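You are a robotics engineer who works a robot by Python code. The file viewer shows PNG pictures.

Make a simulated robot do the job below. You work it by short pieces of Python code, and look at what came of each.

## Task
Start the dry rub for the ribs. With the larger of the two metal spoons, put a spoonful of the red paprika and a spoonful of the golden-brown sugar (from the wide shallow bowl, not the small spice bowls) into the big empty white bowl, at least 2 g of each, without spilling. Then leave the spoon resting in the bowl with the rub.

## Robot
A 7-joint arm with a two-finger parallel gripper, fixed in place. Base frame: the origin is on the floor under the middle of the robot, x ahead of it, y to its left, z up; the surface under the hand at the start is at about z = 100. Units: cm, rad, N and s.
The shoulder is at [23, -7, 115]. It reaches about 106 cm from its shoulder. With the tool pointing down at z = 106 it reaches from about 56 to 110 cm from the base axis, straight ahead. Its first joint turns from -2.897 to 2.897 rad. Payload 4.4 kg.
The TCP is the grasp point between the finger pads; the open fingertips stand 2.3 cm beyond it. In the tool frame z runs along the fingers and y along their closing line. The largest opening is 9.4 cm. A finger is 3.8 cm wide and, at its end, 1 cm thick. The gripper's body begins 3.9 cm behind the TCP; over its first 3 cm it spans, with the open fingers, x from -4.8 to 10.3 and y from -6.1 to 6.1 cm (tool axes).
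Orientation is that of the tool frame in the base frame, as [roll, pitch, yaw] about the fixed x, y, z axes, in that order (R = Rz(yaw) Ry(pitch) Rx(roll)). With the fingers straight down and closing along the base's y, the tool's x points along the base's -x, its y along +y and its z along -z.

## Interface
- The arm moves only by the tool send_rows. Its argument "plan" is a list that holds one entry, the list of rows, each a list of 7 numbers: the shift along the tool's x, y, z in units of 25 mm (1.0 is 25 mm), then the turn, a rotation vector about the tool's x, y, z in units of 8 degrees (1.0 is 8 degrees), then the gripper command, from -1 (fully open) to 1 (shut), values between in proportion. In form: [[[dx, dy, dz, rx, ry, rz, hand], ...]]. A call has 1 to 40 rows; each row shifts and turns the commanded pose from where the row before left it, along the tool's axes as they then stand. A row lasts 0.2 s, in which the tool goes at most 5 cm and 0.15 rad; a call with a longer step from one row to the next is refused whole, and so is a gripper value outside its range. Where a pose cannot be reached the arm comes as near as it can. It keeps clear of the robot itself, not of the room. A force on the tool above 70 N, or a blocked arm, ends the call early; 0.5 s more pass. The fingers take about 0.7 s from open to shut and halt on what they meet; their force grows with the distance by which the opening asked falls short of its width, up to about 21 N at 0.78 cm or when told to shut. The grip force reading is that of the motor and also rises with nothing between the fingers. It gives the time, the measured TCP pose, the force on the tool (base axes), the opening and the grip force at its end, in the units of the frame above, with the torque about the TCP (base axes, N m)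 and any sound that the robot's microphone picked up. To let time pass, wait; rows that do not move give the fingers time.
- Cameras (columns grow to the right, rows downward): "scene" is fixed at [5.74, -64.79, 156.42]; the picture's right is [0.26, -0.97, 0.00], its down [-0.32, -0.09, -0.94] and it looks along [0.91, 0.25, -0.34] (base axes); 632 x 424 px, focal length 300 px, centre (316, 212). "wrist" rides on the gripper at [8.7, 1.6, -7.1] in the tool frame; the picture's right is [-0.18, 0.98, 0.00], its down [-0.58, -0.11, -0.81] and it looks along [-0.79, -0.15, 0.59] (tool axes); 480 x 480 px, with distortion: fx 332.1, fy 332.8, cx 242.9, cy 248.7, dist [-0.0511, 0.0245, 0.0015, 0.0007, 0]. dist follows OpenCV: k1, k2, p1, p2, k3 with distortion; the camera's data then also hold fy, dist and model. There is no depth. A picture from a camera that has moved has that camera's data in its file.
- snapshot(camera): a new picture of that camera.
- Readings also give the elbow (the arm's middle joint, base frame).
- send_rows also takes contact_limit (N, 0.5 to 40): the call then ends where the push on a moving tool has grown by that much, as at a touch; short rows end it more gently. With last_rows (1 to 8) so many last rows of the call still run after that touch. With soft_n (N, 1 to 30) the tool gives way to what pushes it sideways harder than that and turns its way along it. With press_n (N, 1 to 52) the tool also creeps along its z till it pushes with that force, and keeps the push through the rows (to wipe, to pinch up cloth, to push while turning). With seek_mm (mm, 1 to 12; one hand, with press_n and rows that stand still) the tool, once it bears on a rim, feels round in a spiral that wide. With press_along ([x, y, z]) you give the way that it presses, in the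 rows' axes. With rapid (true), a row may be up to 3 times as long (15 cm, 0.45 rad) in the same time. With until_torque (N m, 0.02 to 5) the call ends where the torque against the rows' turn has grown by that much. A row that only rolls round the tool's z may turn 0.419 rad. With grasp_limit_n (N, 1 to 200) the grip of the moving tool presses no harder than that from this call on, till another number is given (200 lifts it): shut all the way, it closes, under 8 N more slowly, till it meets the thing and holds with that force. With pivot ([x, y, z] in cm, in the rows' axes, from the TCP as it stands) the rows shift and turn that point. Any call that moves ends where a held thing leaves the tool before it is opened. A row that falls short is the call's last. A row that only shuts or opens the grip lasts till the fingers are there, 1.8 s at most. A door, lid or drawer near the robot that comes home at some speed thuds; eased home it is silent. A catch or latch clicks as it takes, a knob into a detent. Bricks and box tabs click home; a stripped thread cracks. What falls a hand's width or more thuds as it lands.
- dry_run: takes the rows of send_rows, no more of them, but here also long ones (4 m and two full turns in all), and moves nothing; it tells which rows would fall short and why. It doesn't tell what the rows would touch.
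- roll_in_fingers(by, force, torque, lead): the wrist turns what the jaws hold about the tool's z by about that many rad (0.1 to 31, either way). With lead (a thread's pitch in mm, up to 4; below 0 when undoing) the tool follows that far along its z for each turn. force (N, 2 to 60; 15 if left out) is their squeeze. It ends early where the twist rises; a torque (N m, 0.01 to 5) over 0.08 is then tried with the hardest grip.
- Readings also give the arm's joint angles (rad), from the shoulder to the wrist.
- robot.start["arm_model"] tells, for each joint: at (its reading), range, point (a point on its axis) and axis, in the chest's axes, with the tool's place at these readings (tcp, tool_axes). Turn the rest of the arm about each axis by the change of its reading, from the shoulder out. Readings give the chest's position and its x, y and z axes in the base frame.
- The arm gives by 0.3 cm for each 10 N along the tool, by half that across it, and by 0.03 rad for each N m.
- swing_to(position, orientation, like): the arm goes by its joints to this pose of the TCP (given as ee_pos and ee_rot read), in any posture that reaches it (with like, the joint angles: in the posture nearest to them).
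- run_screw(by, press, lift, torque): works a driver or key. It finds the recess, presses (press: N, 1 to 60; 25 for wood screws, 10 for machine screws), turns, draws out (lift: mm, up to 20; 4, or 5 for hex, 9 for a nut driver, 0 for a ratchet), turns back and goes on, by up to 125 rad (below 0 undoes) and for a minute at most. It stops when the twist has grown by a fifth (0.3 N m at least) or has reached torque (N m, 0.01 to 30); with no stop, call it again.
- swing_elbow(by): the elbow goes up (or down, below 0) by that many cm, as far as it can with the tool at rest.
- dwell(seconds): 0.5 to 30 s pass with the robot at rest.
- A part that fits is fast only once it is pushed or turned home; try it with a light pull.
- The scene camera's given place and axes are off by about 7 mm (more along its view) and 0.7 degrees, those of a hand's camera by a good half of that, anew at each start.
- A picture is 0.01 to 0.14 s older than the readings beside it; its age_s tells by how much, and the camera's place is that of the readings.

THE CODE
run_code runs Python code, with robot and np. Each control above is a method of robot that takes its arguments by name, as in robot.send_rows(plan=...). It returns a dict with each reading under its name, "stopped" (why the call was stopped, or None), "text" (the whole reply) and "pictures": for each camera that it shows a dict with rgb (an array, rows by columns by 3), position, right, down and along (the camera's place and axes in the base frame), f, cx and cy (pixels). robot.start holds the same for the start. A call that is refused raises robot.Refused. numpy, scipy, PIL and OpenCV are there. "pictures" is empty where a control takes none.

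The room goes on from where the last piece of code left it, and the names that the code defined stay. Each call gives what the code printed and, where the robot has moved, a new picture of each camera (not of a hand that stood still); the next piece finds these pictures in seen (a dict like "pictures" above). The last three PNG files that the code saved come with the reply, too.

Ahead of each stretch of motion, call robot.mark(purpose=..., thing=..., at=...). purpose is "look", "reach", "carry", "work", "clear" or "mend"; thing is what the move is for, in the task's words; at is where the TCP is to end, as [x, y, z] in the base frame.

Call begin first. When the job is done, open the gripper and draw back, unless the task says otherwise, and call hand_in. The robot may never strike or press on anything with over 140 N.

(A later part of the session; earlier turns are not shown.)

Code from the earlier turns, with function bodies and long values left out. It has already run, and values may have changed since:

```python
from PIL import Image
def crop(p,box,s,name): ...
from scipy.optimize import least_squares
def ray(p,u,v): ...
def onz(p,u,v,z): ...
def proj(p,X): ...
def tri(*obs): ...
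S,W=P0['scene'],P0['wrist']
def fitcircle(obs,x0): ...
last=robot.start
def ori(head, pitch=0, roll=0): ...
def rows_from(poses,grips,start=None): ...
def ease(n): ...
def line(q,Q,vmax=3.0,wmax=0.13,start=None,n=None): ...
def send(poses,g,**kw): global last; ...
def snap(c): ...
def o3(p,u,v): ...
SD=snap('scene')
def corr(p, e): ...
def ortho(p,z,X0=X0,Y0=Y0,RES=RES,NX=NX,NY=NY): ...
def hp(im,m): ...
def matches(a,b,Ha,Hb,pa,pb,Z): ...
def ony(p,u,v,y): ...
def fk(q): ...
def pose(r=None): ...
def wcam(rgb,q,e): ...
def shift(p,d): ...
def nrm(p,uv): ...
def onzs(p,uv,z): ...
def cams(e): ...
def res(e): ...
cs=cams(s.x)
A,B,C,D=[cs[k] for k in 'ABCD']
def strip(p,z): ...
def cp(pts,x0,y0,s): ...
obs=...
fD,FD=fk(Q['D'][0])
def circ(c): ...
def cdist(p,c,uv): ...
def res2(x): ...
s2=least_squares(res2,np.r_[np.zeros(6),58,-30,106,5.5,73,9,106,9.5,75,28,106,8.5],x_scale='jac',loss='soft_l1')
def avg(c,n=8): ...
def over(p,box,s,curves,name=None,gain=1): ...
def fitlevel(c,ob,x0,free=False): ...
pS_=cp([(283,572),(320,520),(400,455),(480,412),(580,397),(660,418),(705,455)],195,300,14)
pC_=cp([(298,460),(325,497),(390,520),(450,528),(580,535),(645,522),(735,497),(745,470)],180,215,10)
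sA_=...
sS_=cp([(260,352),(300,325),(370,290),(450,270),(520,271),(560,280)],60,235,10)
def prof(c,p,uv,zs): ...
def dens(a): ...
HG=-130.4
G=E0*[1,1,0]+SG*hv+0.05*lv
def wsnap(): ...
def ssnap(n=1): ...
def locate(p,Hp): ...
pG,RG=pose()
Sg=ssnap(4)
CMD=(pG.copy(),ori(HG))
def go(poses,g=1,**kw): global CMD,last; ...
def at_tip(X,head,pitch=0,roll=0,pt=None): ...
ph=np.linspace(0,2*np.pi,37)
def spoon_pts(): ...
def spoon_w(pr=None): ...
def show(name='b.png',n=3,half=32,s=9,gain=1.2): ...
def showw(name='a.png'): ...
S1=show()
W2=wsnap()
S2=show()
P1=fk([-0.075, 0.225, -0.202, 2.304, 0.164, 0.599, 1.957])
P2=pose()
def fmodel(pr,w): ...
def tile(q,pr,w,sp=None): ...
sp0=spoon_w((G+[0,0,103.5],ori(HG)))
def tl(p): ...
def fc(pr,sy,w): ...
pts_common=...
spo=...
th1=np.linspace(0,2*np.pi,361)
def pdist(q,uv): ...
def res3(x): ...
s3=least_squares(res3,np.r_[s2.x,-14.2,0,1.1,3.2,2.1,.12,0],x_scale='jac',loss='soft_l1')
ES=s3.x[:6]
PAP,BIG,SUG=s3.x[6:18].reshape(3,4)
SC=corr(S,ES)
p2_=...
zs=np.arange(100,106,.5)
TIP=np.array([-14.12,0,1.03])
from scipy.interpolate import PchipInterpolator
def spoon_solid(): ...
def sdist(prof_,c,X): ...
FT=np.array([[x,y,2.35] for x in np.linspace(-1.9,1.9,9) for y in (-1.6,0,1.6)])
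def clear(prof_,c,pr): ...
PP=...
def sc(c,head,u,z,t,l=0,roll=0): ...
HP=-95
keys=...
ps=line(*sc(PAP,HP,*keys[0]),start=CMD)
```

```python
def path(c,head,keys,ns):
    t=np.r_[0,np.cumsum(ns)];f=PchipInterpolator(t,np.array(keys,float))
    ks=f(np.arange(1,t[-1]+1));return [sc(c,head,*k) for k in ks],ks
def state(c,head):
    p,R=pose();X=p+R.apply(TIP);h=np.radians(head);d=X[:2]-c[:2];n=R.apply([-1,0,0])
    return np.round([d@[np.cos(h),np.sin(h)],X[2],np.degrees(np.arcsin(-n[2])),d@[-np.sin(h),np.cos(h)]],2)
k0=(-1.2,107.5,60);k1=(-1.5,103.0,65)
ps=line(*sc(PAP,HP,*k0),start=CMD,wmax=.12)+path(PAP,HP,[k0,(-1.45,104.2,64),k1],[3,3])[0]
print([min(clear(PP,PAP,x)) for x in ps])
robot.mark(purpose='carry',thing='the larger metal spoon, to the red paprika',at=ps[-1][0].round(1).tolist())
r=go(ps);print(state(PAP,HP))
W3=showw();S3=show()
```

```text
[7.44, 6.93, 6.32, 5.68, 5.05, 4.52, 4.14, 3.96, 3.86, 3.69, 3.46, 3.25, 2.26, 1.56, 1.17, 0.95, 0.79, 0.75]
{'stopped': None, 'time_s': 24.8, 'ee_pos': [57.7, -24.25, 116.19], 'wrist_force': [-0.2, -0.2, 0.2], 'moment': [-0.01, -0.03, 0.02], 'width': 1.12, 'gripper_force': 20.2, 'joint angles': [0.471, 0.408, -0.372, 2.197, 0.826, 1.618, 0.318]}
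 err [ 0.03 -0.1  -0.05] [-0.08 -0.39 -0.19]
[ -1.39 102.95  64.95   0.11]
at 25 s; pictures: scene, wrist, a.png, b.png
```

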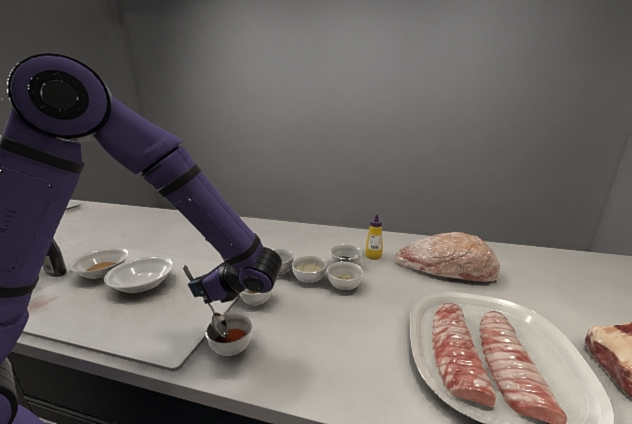

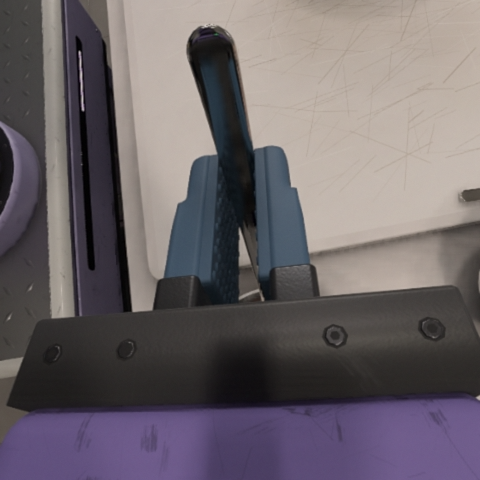

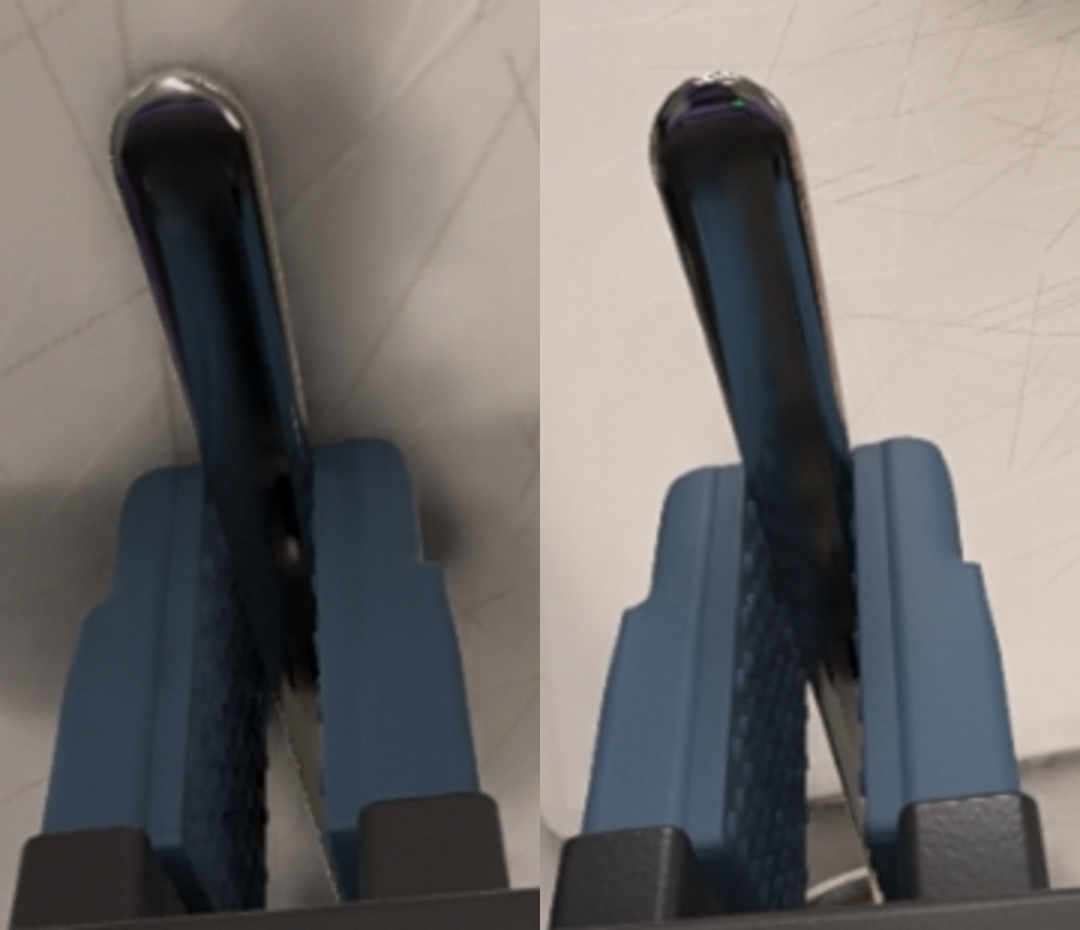

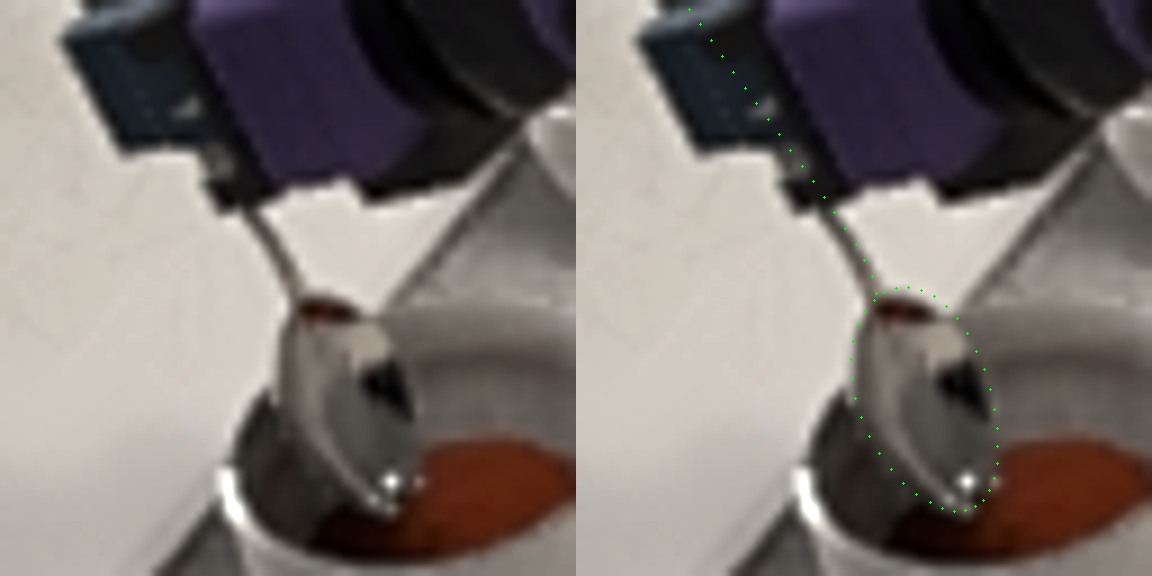

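```python
ps,ks=path(PAP,HP,[k1,(-1.5,101.7,65),(-1.2,100.75,63)],[4,7])
print([min(clear(PP,PAP,x)) for x in ps])
robot.mark(purpose='work',thing='scoop a spoonful of the red paprika',at=sc(PAP,HP,3.4,109.5,0)[0].round(1).tolist())
r=go(ps,contact_limit=2.0);print(state(PAP,HP))
W4=showw();S4=show()
```

```text
[0.65, 0.57, 0.51, 0.46, 0.43, 0.41, 0.39, 0.39, 0.37, 0.29, 0.25]
{'stopped': None, 'time_s': 27.5, 'ee_pos': [57.58, -24.07, 113.66], 'wrist_force': [0.8, 0.6, -0.2], 'moment': [-0.01, -0.01, 0.01], 'width': 1.12, 'gripper_force': 20.0, 'joint angles': [0.468, 0.443, -0.37, 2.215, 0.829, 1.557, 0.279]}
 err [-0.08 -0.09 -0.13] [ 0.09 -0.33 -0.17]
[-1.140e+00  1.006e+02  6.312e+01 -2.000e-02]
at 29 s; pictures: scene, wrist, a.png, b.png
```

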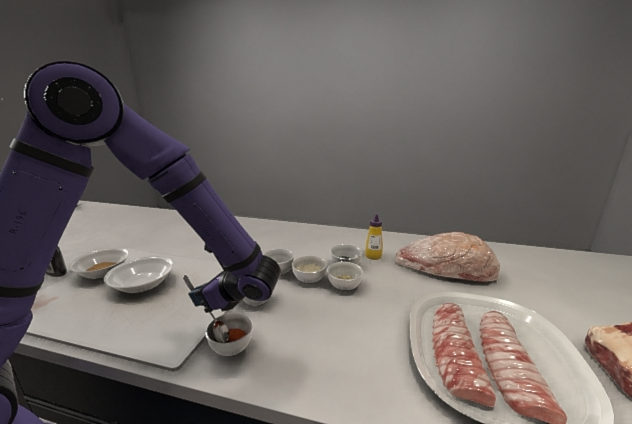

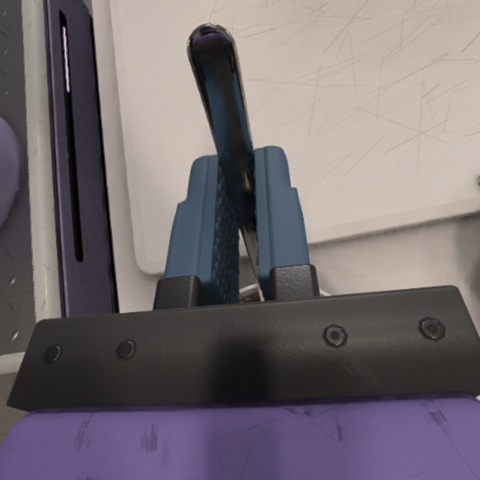

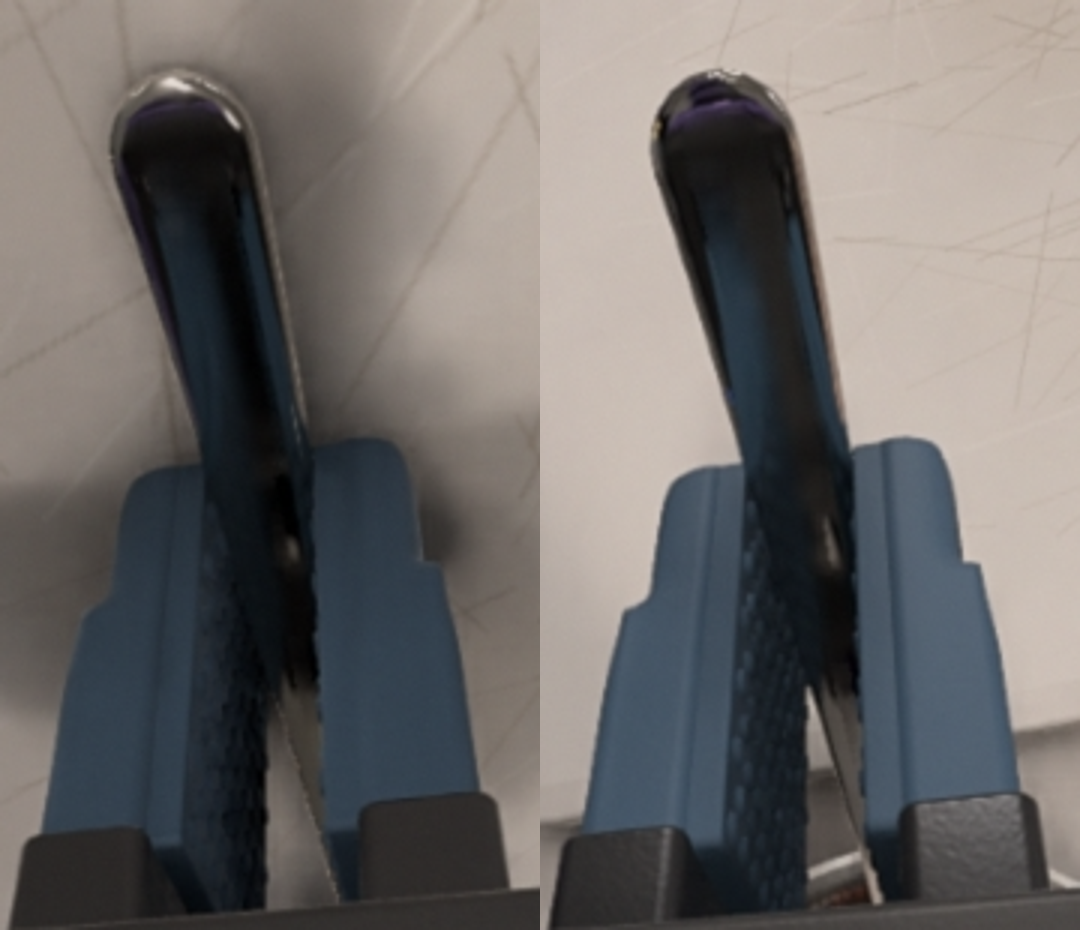

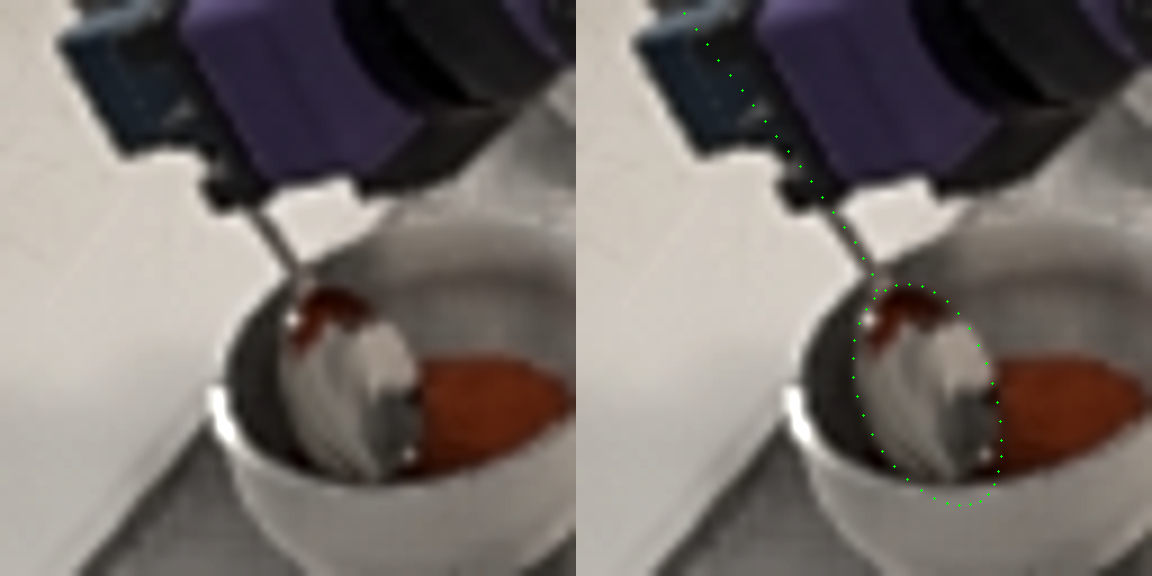

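```python
np.set_printoptions(suppress=True)
keys=[(-1.2,100.75,63),(0,100.8,54),(1.2,100.83,45),(2.2,100.95,38.5),(2.95,101.35,33),(3.5,102.05,27.3),(3.95,103.0,21)]
ps,ks=path(PAP,HP,keys,[4,4,4,3,3,3])
print([clear(PP,PAP,x)[:2] for x in ps])
r=go(ps,contact_limit=3.0);print(state(PAP,HP))
W5=showw();S5=show()
```

```text
[[0.26, 1.05], [0.27, 1.08], [0.28, 1.14], [0.28, 1.19], [0.29, 1.2], [0.29, 1.15], [0.29, 1.08], [0.28, 1.01], [0.29, 0.93], [0.3, 0.86], [0.33, 0.79], [0.36, 0.71], [0.4, 0.64], [0.35, 0.6], [0.3, 0.56], [0.27, 0.53], [0.27, 0.51], [0.27, 0.49], [0.28, 0.49], [0.28, 0.49], [0.31, 0.51]]
{'stopped': 'stopped in row 8: the held thing left the tool; the commanded pose is now the measured one', 'time_s': 34.0, 'ee_pos': [57.8, -22.71, 111.47], 'wrist_force': [0.3, -0.5, 0.5], 'moment': [0.02, 0.04, 0.03], 'width': 0.01, 'gripper_force': 16.0, 'joint angles': [0.354, 0.363, -0.4, 2.276, 0.777, 1.248, 0.356]}
 err [-0.09 -0.91  2.37] [24.36 -2.38 -0.14]
[  1.22 100.6   45.47  -0.  ]
at 34 s; pictures: scene, wrist, a.png, b.png
```

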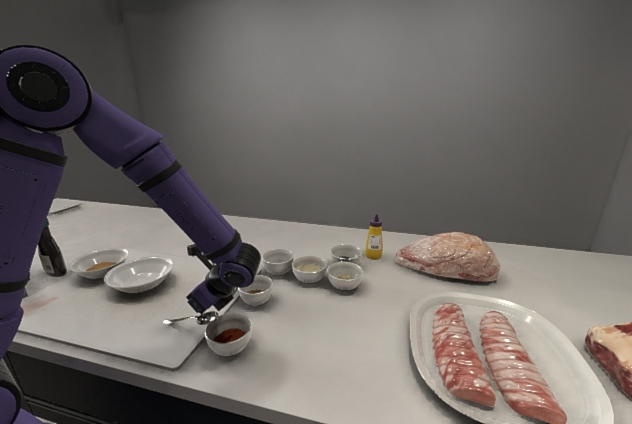

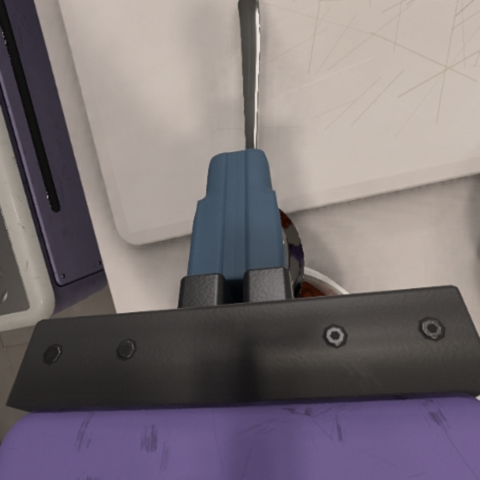

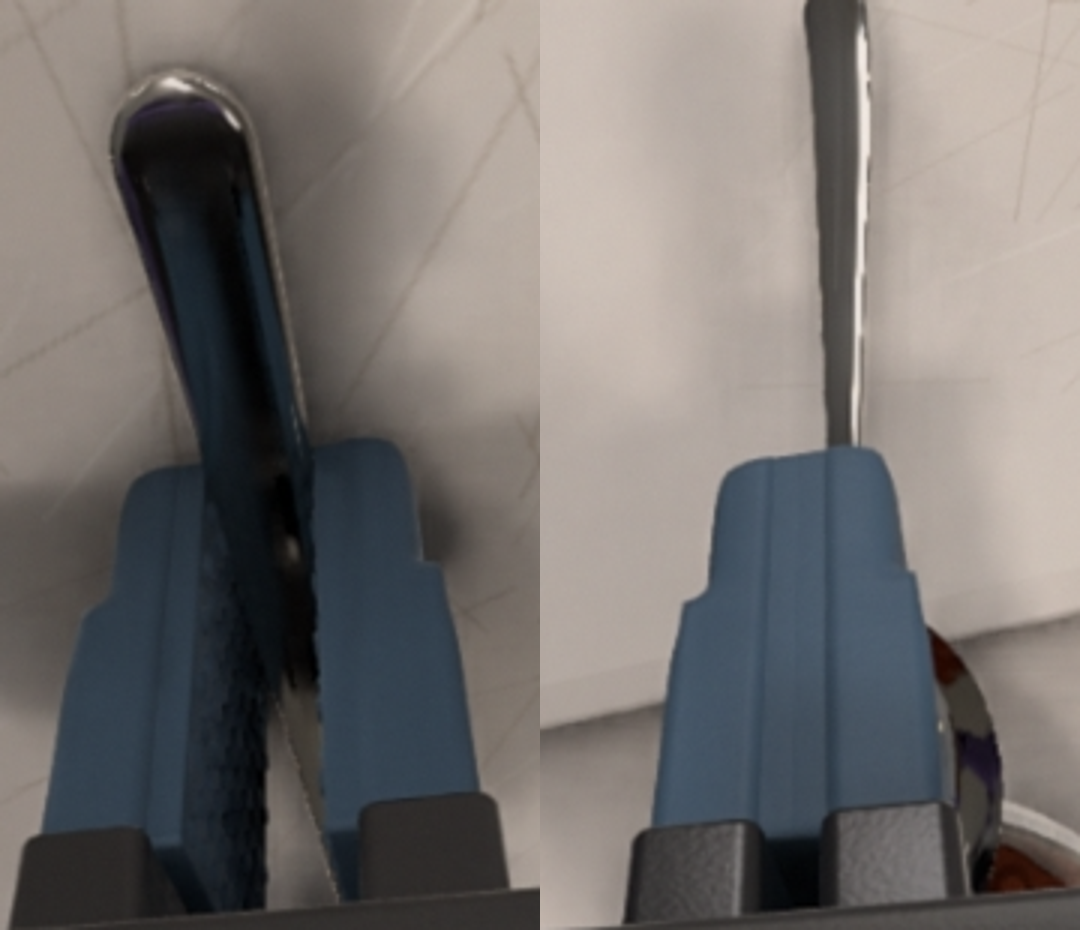

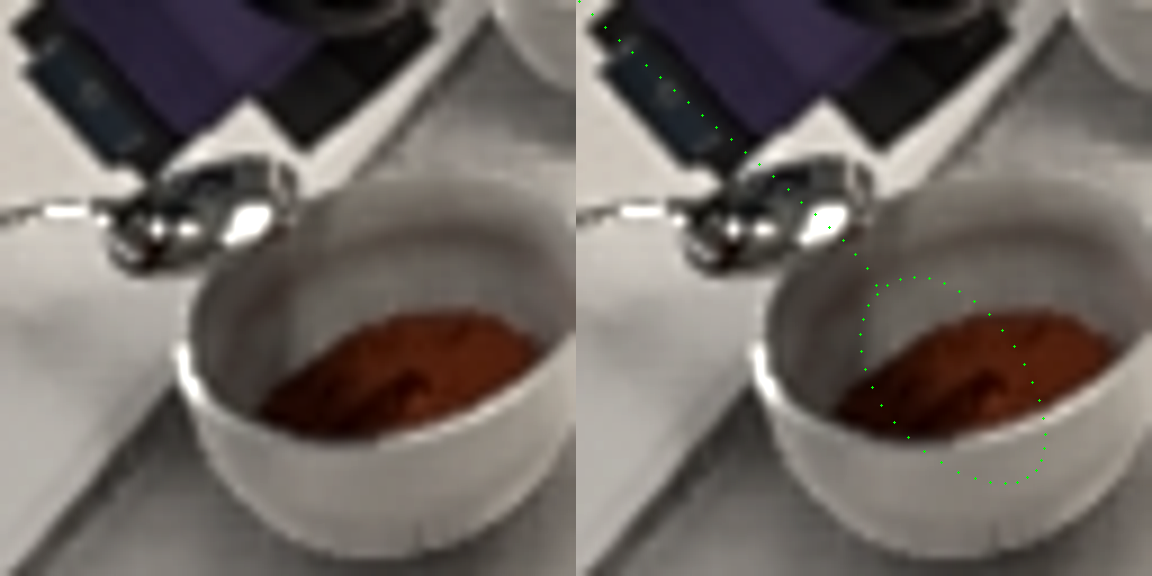

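```python
print(last['text'])
S6=ssnap(6);W6=wsnap()
Image.fromarray(np.vstack([over(S6,(140,290,290,375),8,[],gain=1.25),over(dict(SC,rgb=S['rgb']),(140,290,290,375),8,[],gain=1.25)])).save('a.png')
crop(W6,(0,0,480,320),3,'b.png')
over(S6,(155,300,260,360),13,[circ(PAP)[::10]],'c.png',1.3)
print(np.abs(W6['rgb'].astype(float)-W5['rgb']).max())
```

```text
time_s: 34.0
ee_pos: [57.8, -22.71, 111.47]
ee_rot: [3.139, -0.794, 1.48]
wrist_force: [0.3, -0.5, 0.5]
moment: [0.02, 0.04, 0.03]
width: 0.01
gripper_force: 16.0
joint angles: [0.354, 0.363, -0.4, 2.276, 0.777, 1.248, 0.356]
elbow: [41.31, -15.63, 157.01]
joints allow a turn about the tool's z of: [3.142, -3.491]
chest position: [23.1, -0.02, 114.95]
chest axes: [[1.0, 0.0, -0.0012], [0.0, 1.0, 0.0006], [0.0012, -0.0006, 1.0]]
stopped in row 8: the held thing left the tool; the commanded pose is now the measured one
14.0
at 34 s; pictures: a.png, b.png, c.png
```

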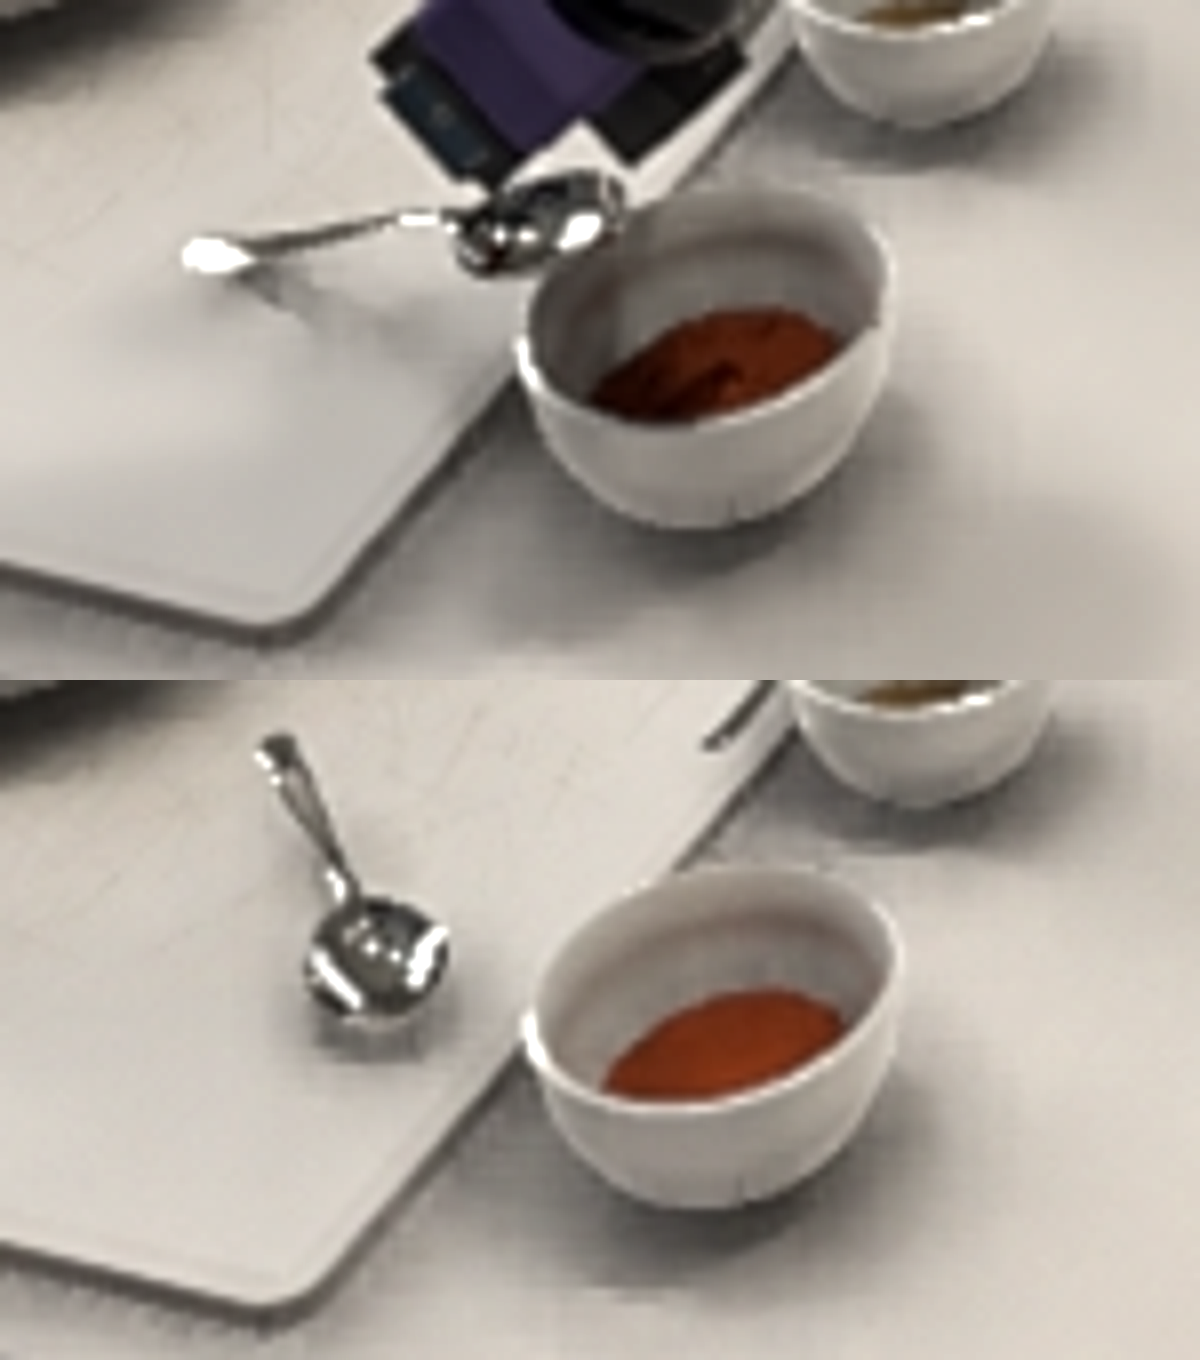

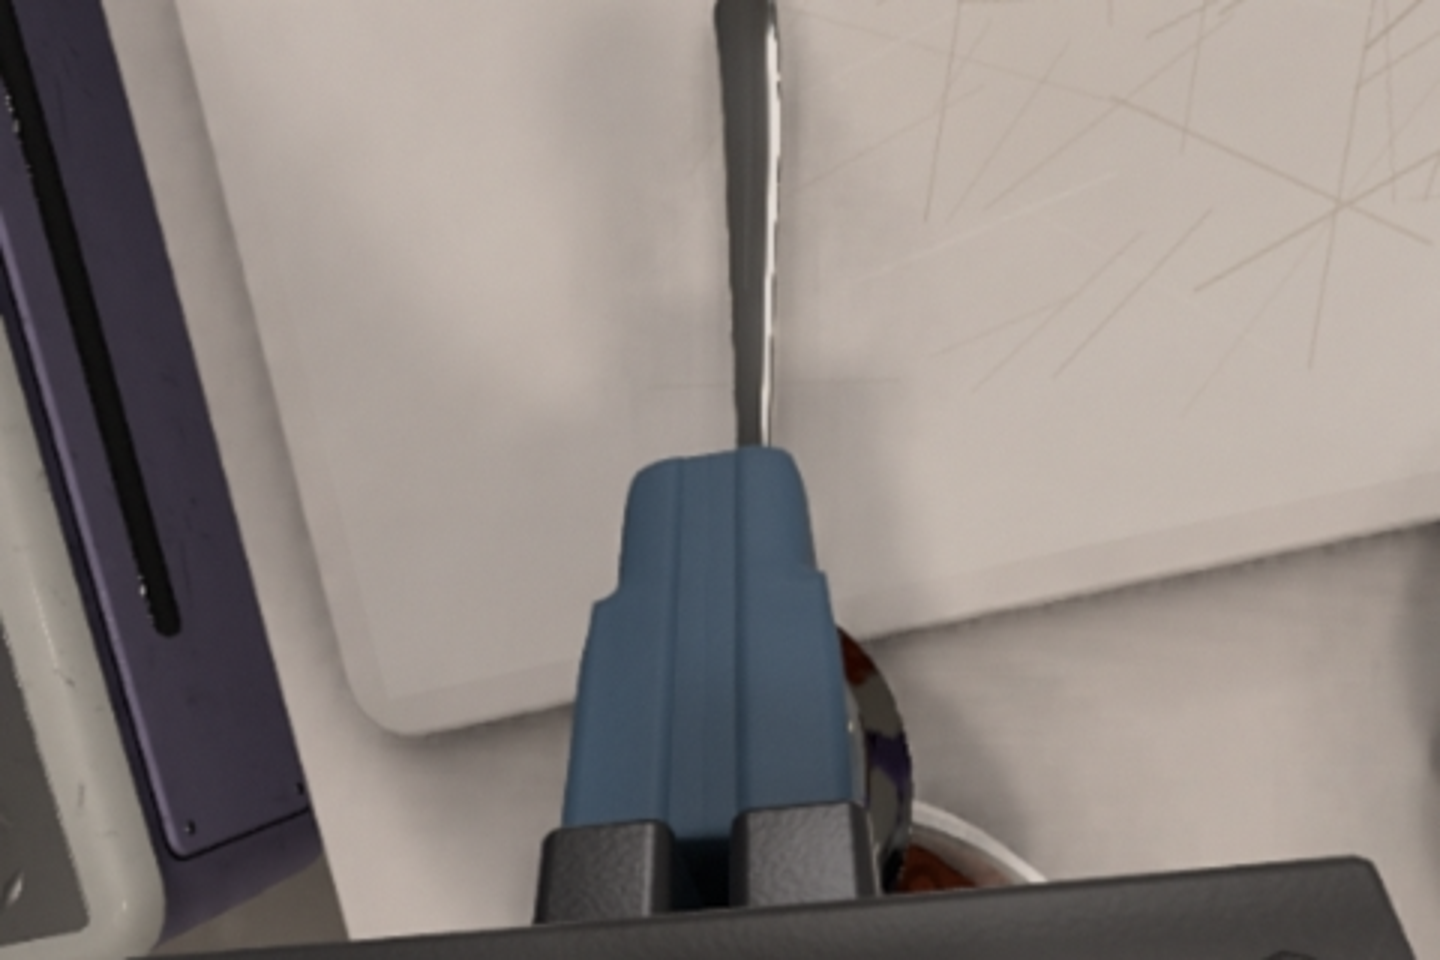

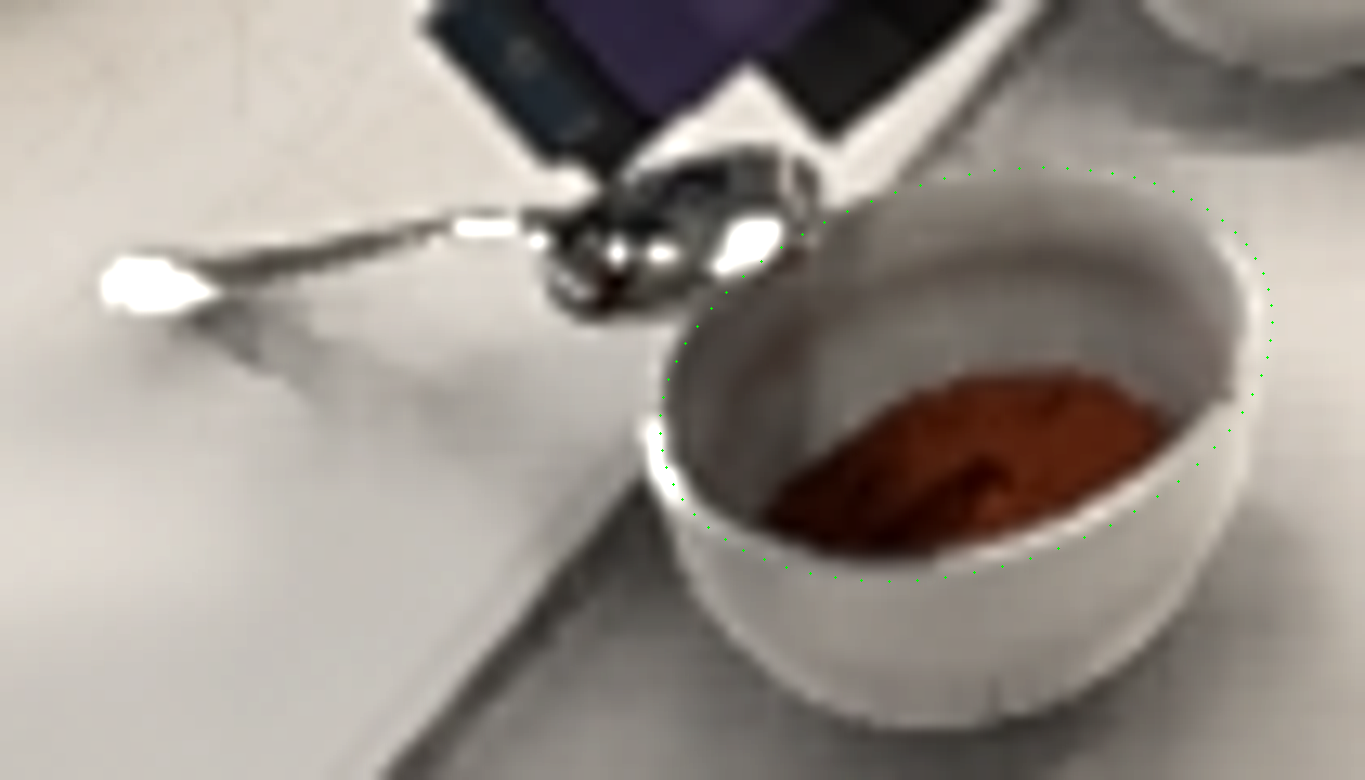

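```python
HS=[0,2,4,6,8,10,12,13,13.7];HZ=[-1.15,-1.15,-.97,-.65,-.28,.1,.38,.35,.1]
def sp_local():
    rim=np.c_[3.19+3.19*np.cos(th1),2.08*np.sin(th1)*(1+.1*np.cos(th1)),0*th1]
    ss=np.linspace(0,13.7,138);return rim,np.c_[19.92-ss,0*ss,-np.interp(ss,HS,HZ)]
def sp_world(x):
    R=ori(*x[3:6]);return [x[:3]+R.apply(a) for a in sp_local()]
def fitspoon(rimobs,hobs,endobs,x0,prior=None):
    def f(x):
        rim,h=sp_world(x)
        r=[pdist(proj(p,rim),uv) for p,uv in rimobs]+[pdist(proj(p,h),uv) for p,uv in hobs]+[proj(p,h[0])[0]-uv for p,uv in endobs]
        if prior: r.append(np.atleast_1d(prior(x,rim,h)))
        return np.concatenate(r)
    s=least_squares(f,x0,x_scale=[1,1,1,5,5,5],diff_step=None);print(s.x.round(2),np.std(s.fun).round(2),np.sqrt(np.diag(np.linalg.pinv(s.jac.T@s.jac))).round(2));return s.x
rS=cp([(543,275),(560,225),(680,160),(760,145),(815,175),(805,235),(700,298),(600,322),(560,305)],155,300,13)
hS=cp([(230,275),(320,255),(400,238),(485,226)],155,300,13)
rW=cp([(840,626),(878,665),(903,720),(914,780),(908,850),(893,890)],0,0,3)
hW=cp([(747,30),(751,150),(753,300),(754,430)],0,0,3)
xs_=fitspoon([(S6,rS),(W6,rW)],[(S6,hS),(W6,hW)],[(S6,cp([(105,285)],155,300,13)[0])],[58,-27,107.5,-90,-15,0],lambda x,rim,h:(h[0,2]-101.25)/.1)
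print(sp_world(xs_)[1][[0,40,65,85]])
over(S6,(155,300,260,360),13,[a[::8] for a in sp_world(xs_)],'c.png',1.3)
over(W6,(150,0,380,310),3,[a[::8] for a in sp_world(xs_)],'b.png')
# any red outside the bowls?
def red(im): im=im.astype(float);return im[...,0]/(im[...,1]+8)
d=red(S6['rgb'])-red(S['rgb']);Image.fromarray(np.clip(d*900,0,255).astype(np.uint8)).resize((1264,848),Image.NEAREST).save('a.png')
```

```text
[ 57.04 -27.78 108.01 -97.15 -16.72   9.34] 0.49 [0.04 0.05 0.13 0.35 0.51 3.4 ]
[[ 59.55888453  -9.19603954 101.19362634]
 [ 59.05943874 -12.94274567 102.51466649]
 [ 58.70955321 -15.1938614  103.62381678]
 [ 58.42429944 -16.98192243 104.55129955]]
at 34 s; pictures: c.png, b.png, a.png
```

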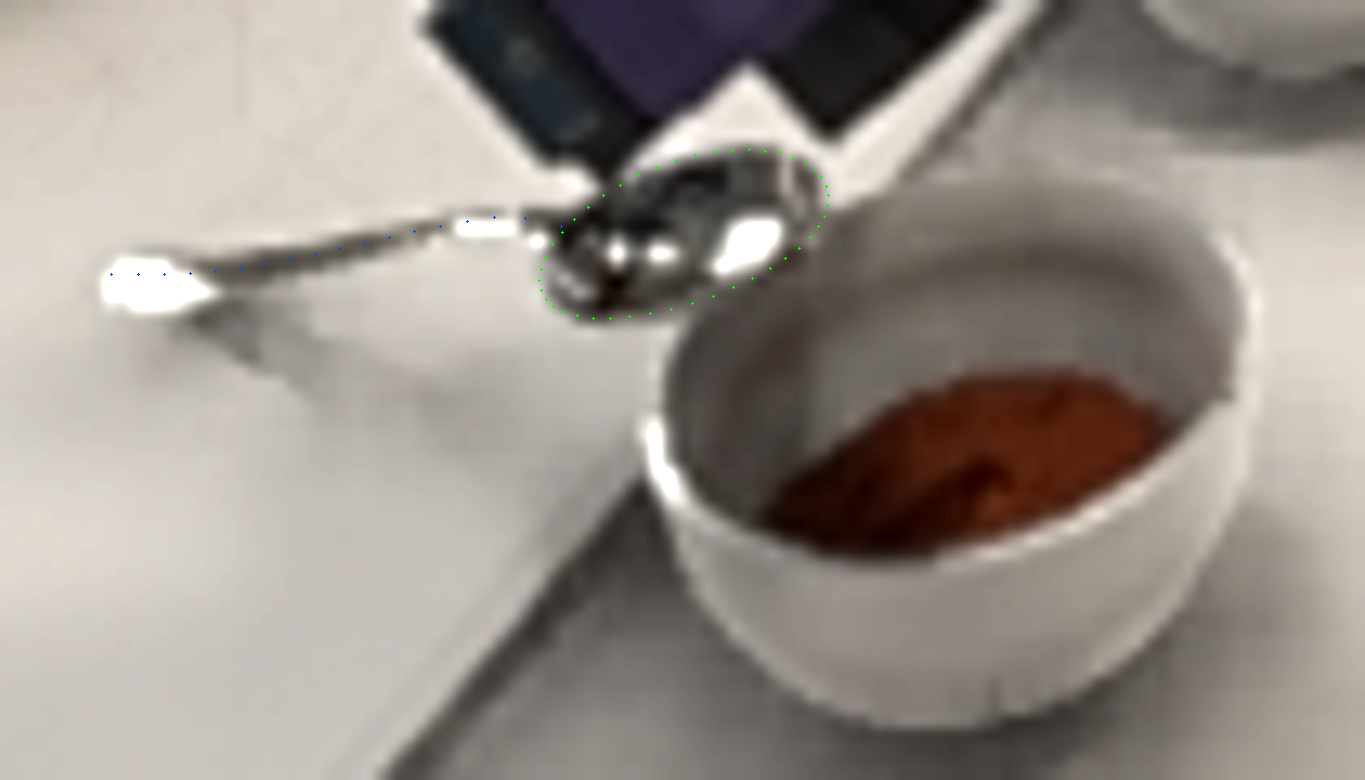

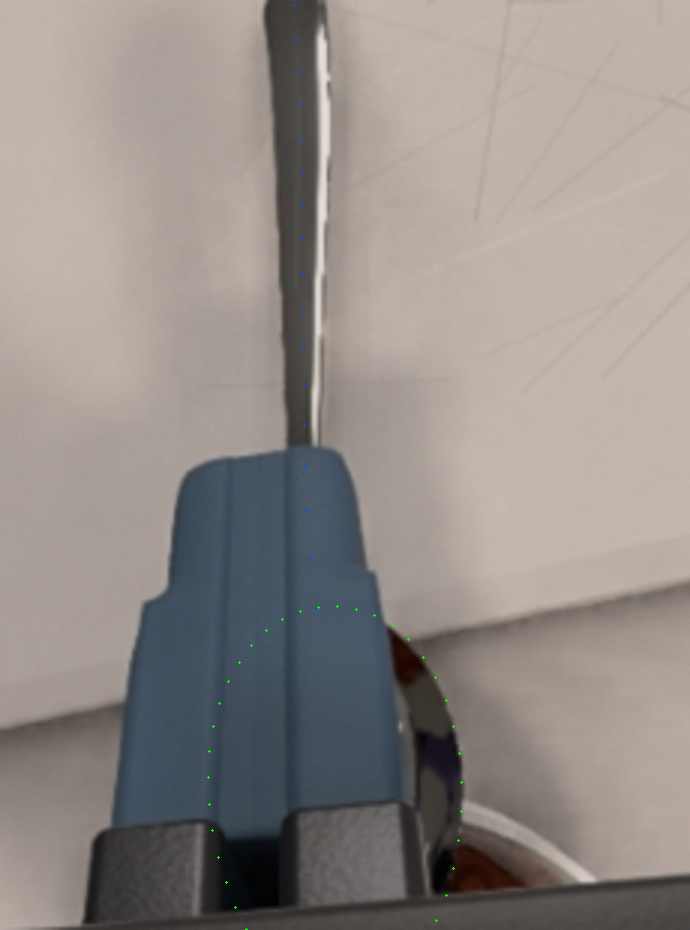

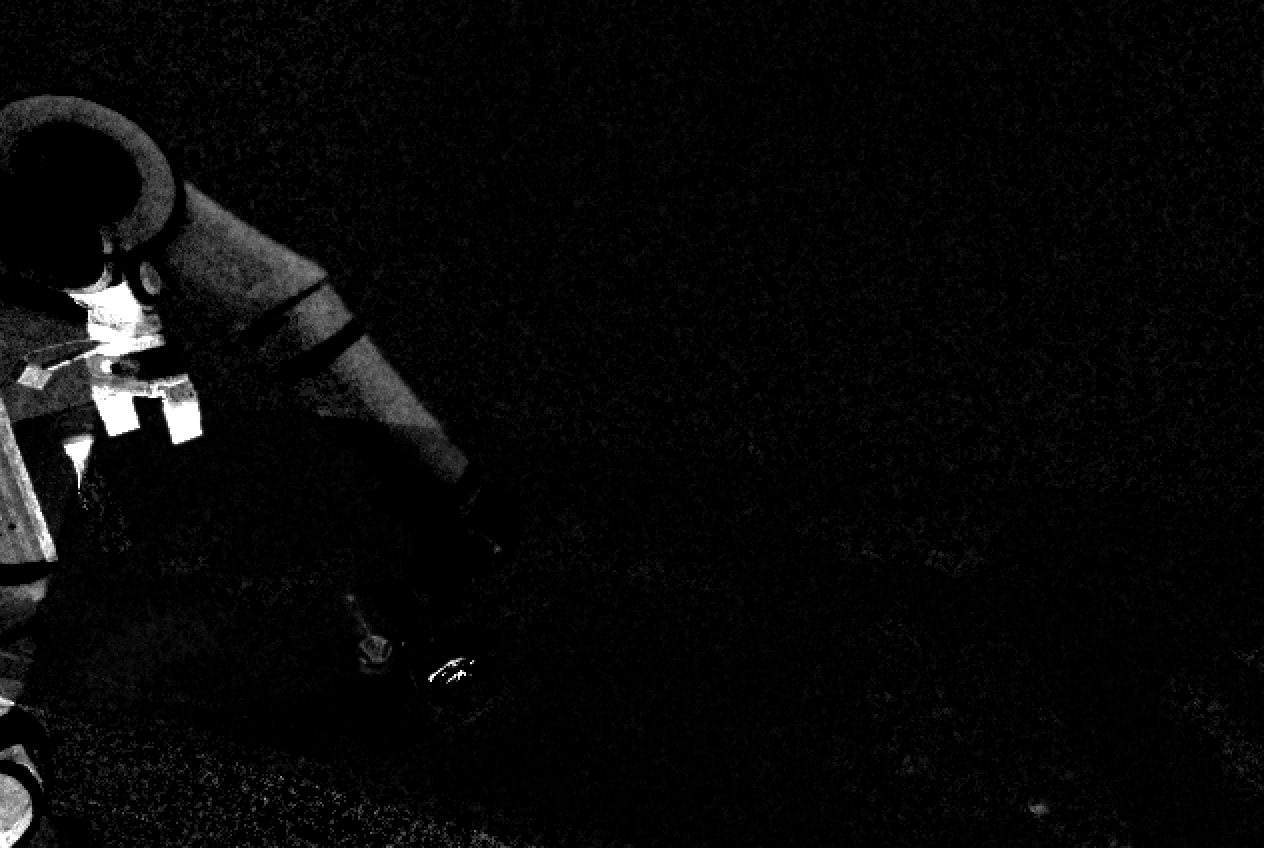

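```python
pre=(np.array([58.8,-14.6,111.5]),ori(-97,-12))
print(robot.dry_run(plan=[rows_from([pre,(np.array([58.75,-14.8,104.2]),ori(-97,-24))],0,start=CMD)])['text'])
robot.mark(purpose='mend',thing='the larger metal spoon, to grip it anew',at=[58.75,-14.8,104.3])
ps=line(*pre,start=CMD);n=len(ps)
ps=[(p+[0,0,0.9*np.sin(np.pi*(i+1)/n)],R) for i,(p,R) in enumerate(ps)]
r=go(ps,list(np.clip(np.linspace(1,-0.5,n),-0.15,1)))
W7=wsnap();S7=ssnap(4)
over(W7,(100,0,400,320),4,[a[::8] for a in sp_world(xs_)],'a.png')
over(S7,(155,300,260,360),13,[a[::8] for a in sp_world(xs_)],'c.png',1.3)
```

```text
every row is in reach
{'stopped': None, 'time_s': 36.6, 'ee_pos': [58.91, -14.49, 111.59], 'wrist_force': [0.0, 0.5, -0.4], 'moment': [0.0, 0.03, 0.02], 'width': 5.43, 'gripper_force': 0.1, 'joint angles': [-0.305, 0.129, -0.436, 2.426, -0.267, 0.611, 1.782]}
 err [-0.01  0.04  0.02] [ 0.16 -0.16  0.21]
at 37 s; pictures: scene, wrist, a.png, c.png
```

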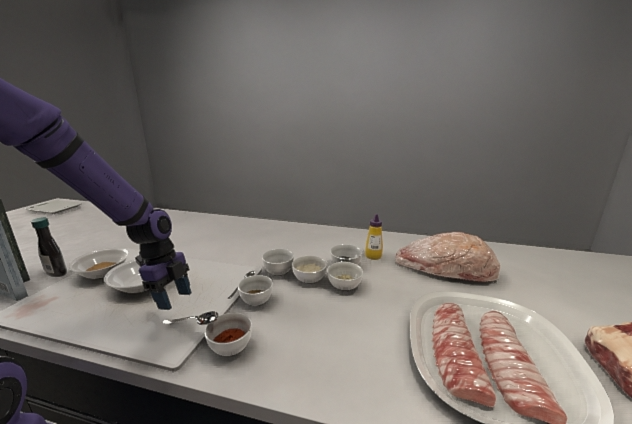

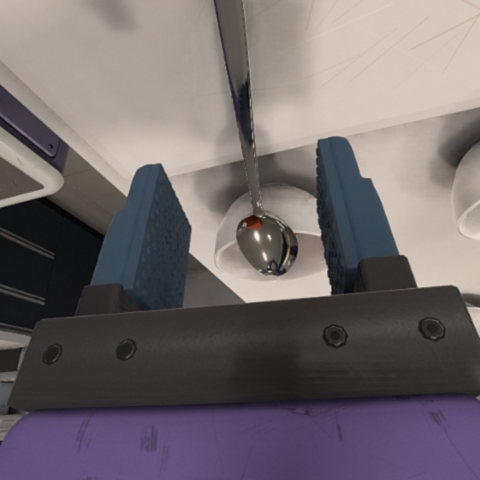

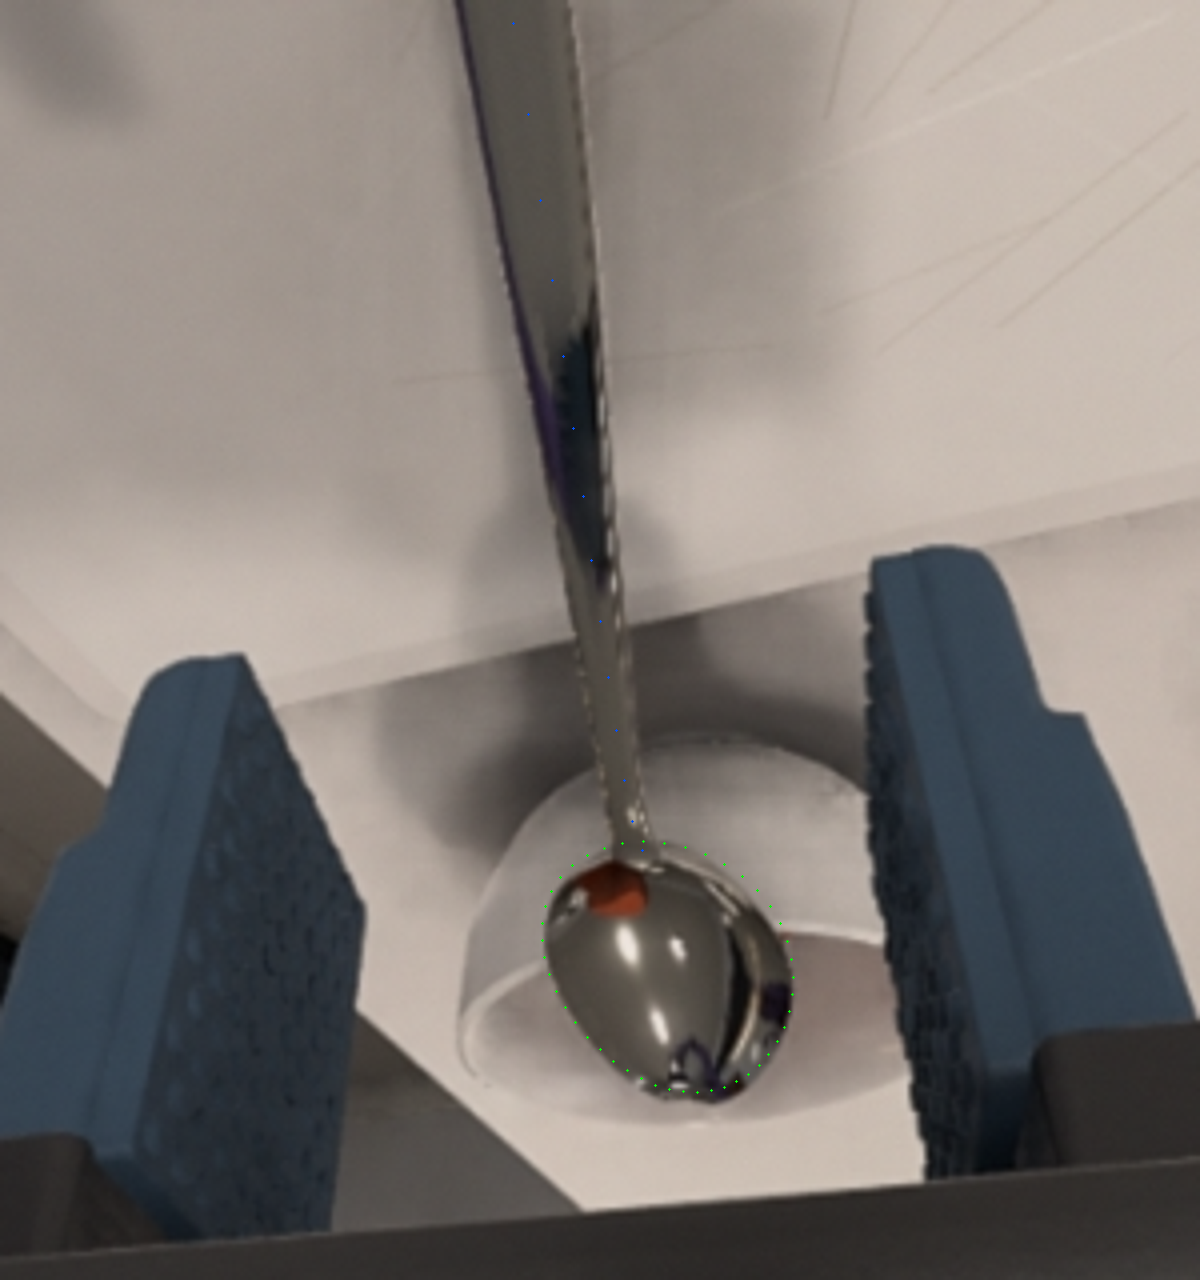

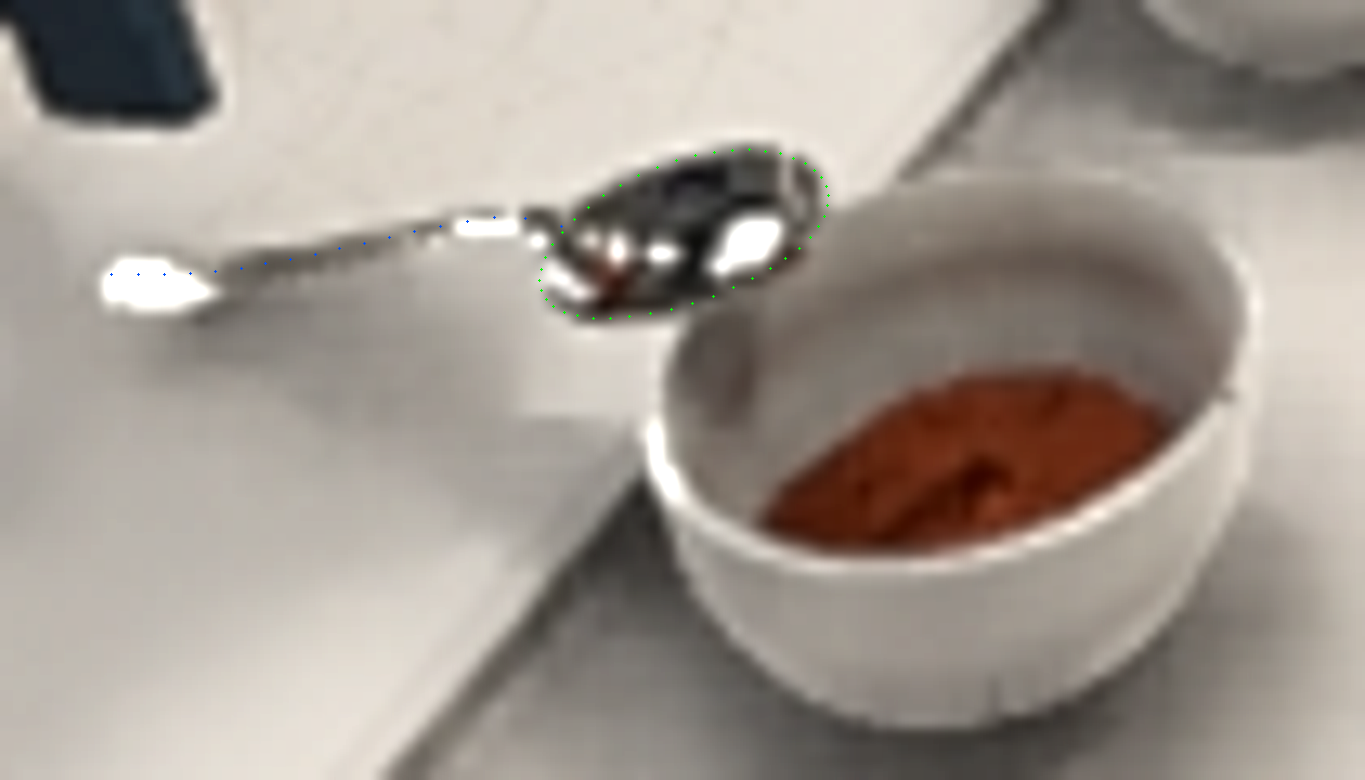

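```python
rW7=cp([(544,935),(556,988),(590,1042),(640,1088),(700,1102),(740,1093),(775,1048),(793,990),(783,935),(755,897),(700,856),(600,855),(560,885)],100,0,4)
hW7=cp([(519,30),(541,200),(568,400),(592,570),(612,720),(626,800)],100,0,4)
rS7=cp([(541,275),(575,210),(640,170),(700,152),(765,143),(815,172),(812,230),(700,298),(600,323),(558,305)],155,300,13)
xs_=fitspoon([(S7,rS7),(W6,rW),(W7,rW7)],[(S6,hS),(W6,hW),(W7,hW7)],[(S6,cp([(108,283)],155,300,13)[0])],xs_,lambda x,rim,h:(h[0,2]-101.25)/.1)
print(sp_world(xs_)[1][[0,41,60,79]])
ob=[(W7,cp([(456,1035),(475,995),(530,960),(800,922),(880,932),(480,1085),(560,1113),(690,1127),(800,1113),(890,1085)],100,0,4)),(W6,cp([(920,800),(960,815),(1000,840),(1045,878)],0,0,3)),
    (S7,cp([(646,430),(660,360),(830,215),(920,178),(1020,166),(1130,176),(1215,222),(1260,310),(1235,405),(1150,490),(1030,555),(900,579),(770,563),(680,510)],155,300,13))]
print(fitlevel(PAP,ob,[105.8,5.38],True))
s=least_squares(lambda x:np.concatenate([cdist(p,[x[0],x[1],105.82,5.38],uv) for p,uv in ob]),PAP[:2]);print(s.x,np.std(s.fun))
PAP0=PAP.copy();PAP=np.r_[s.x,105.82,5.38]
```

```text
[ 57.05 -27.77 108.18 -97.07 -17.35  11.09] 0.51 [0.02 0.04 0.04 0.16 0.31 1.26]
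[[ 59.56589347  -9.2638469  101.1613872 ]
 [ 59.05390062 -13.0860277  102.56752135]
 [ 58.78361665 -14.79033323 103.41881757]
 [ 58.50597518 -16.47972077 104.31460616]]
(array([105.93,   5.47,   0.06,   0.37]), np.float64(0.82))
[ 57.0980572  -30.34637537] 1.1169189883038675
at 37 s; pictures: none, as the robot has not moved
```

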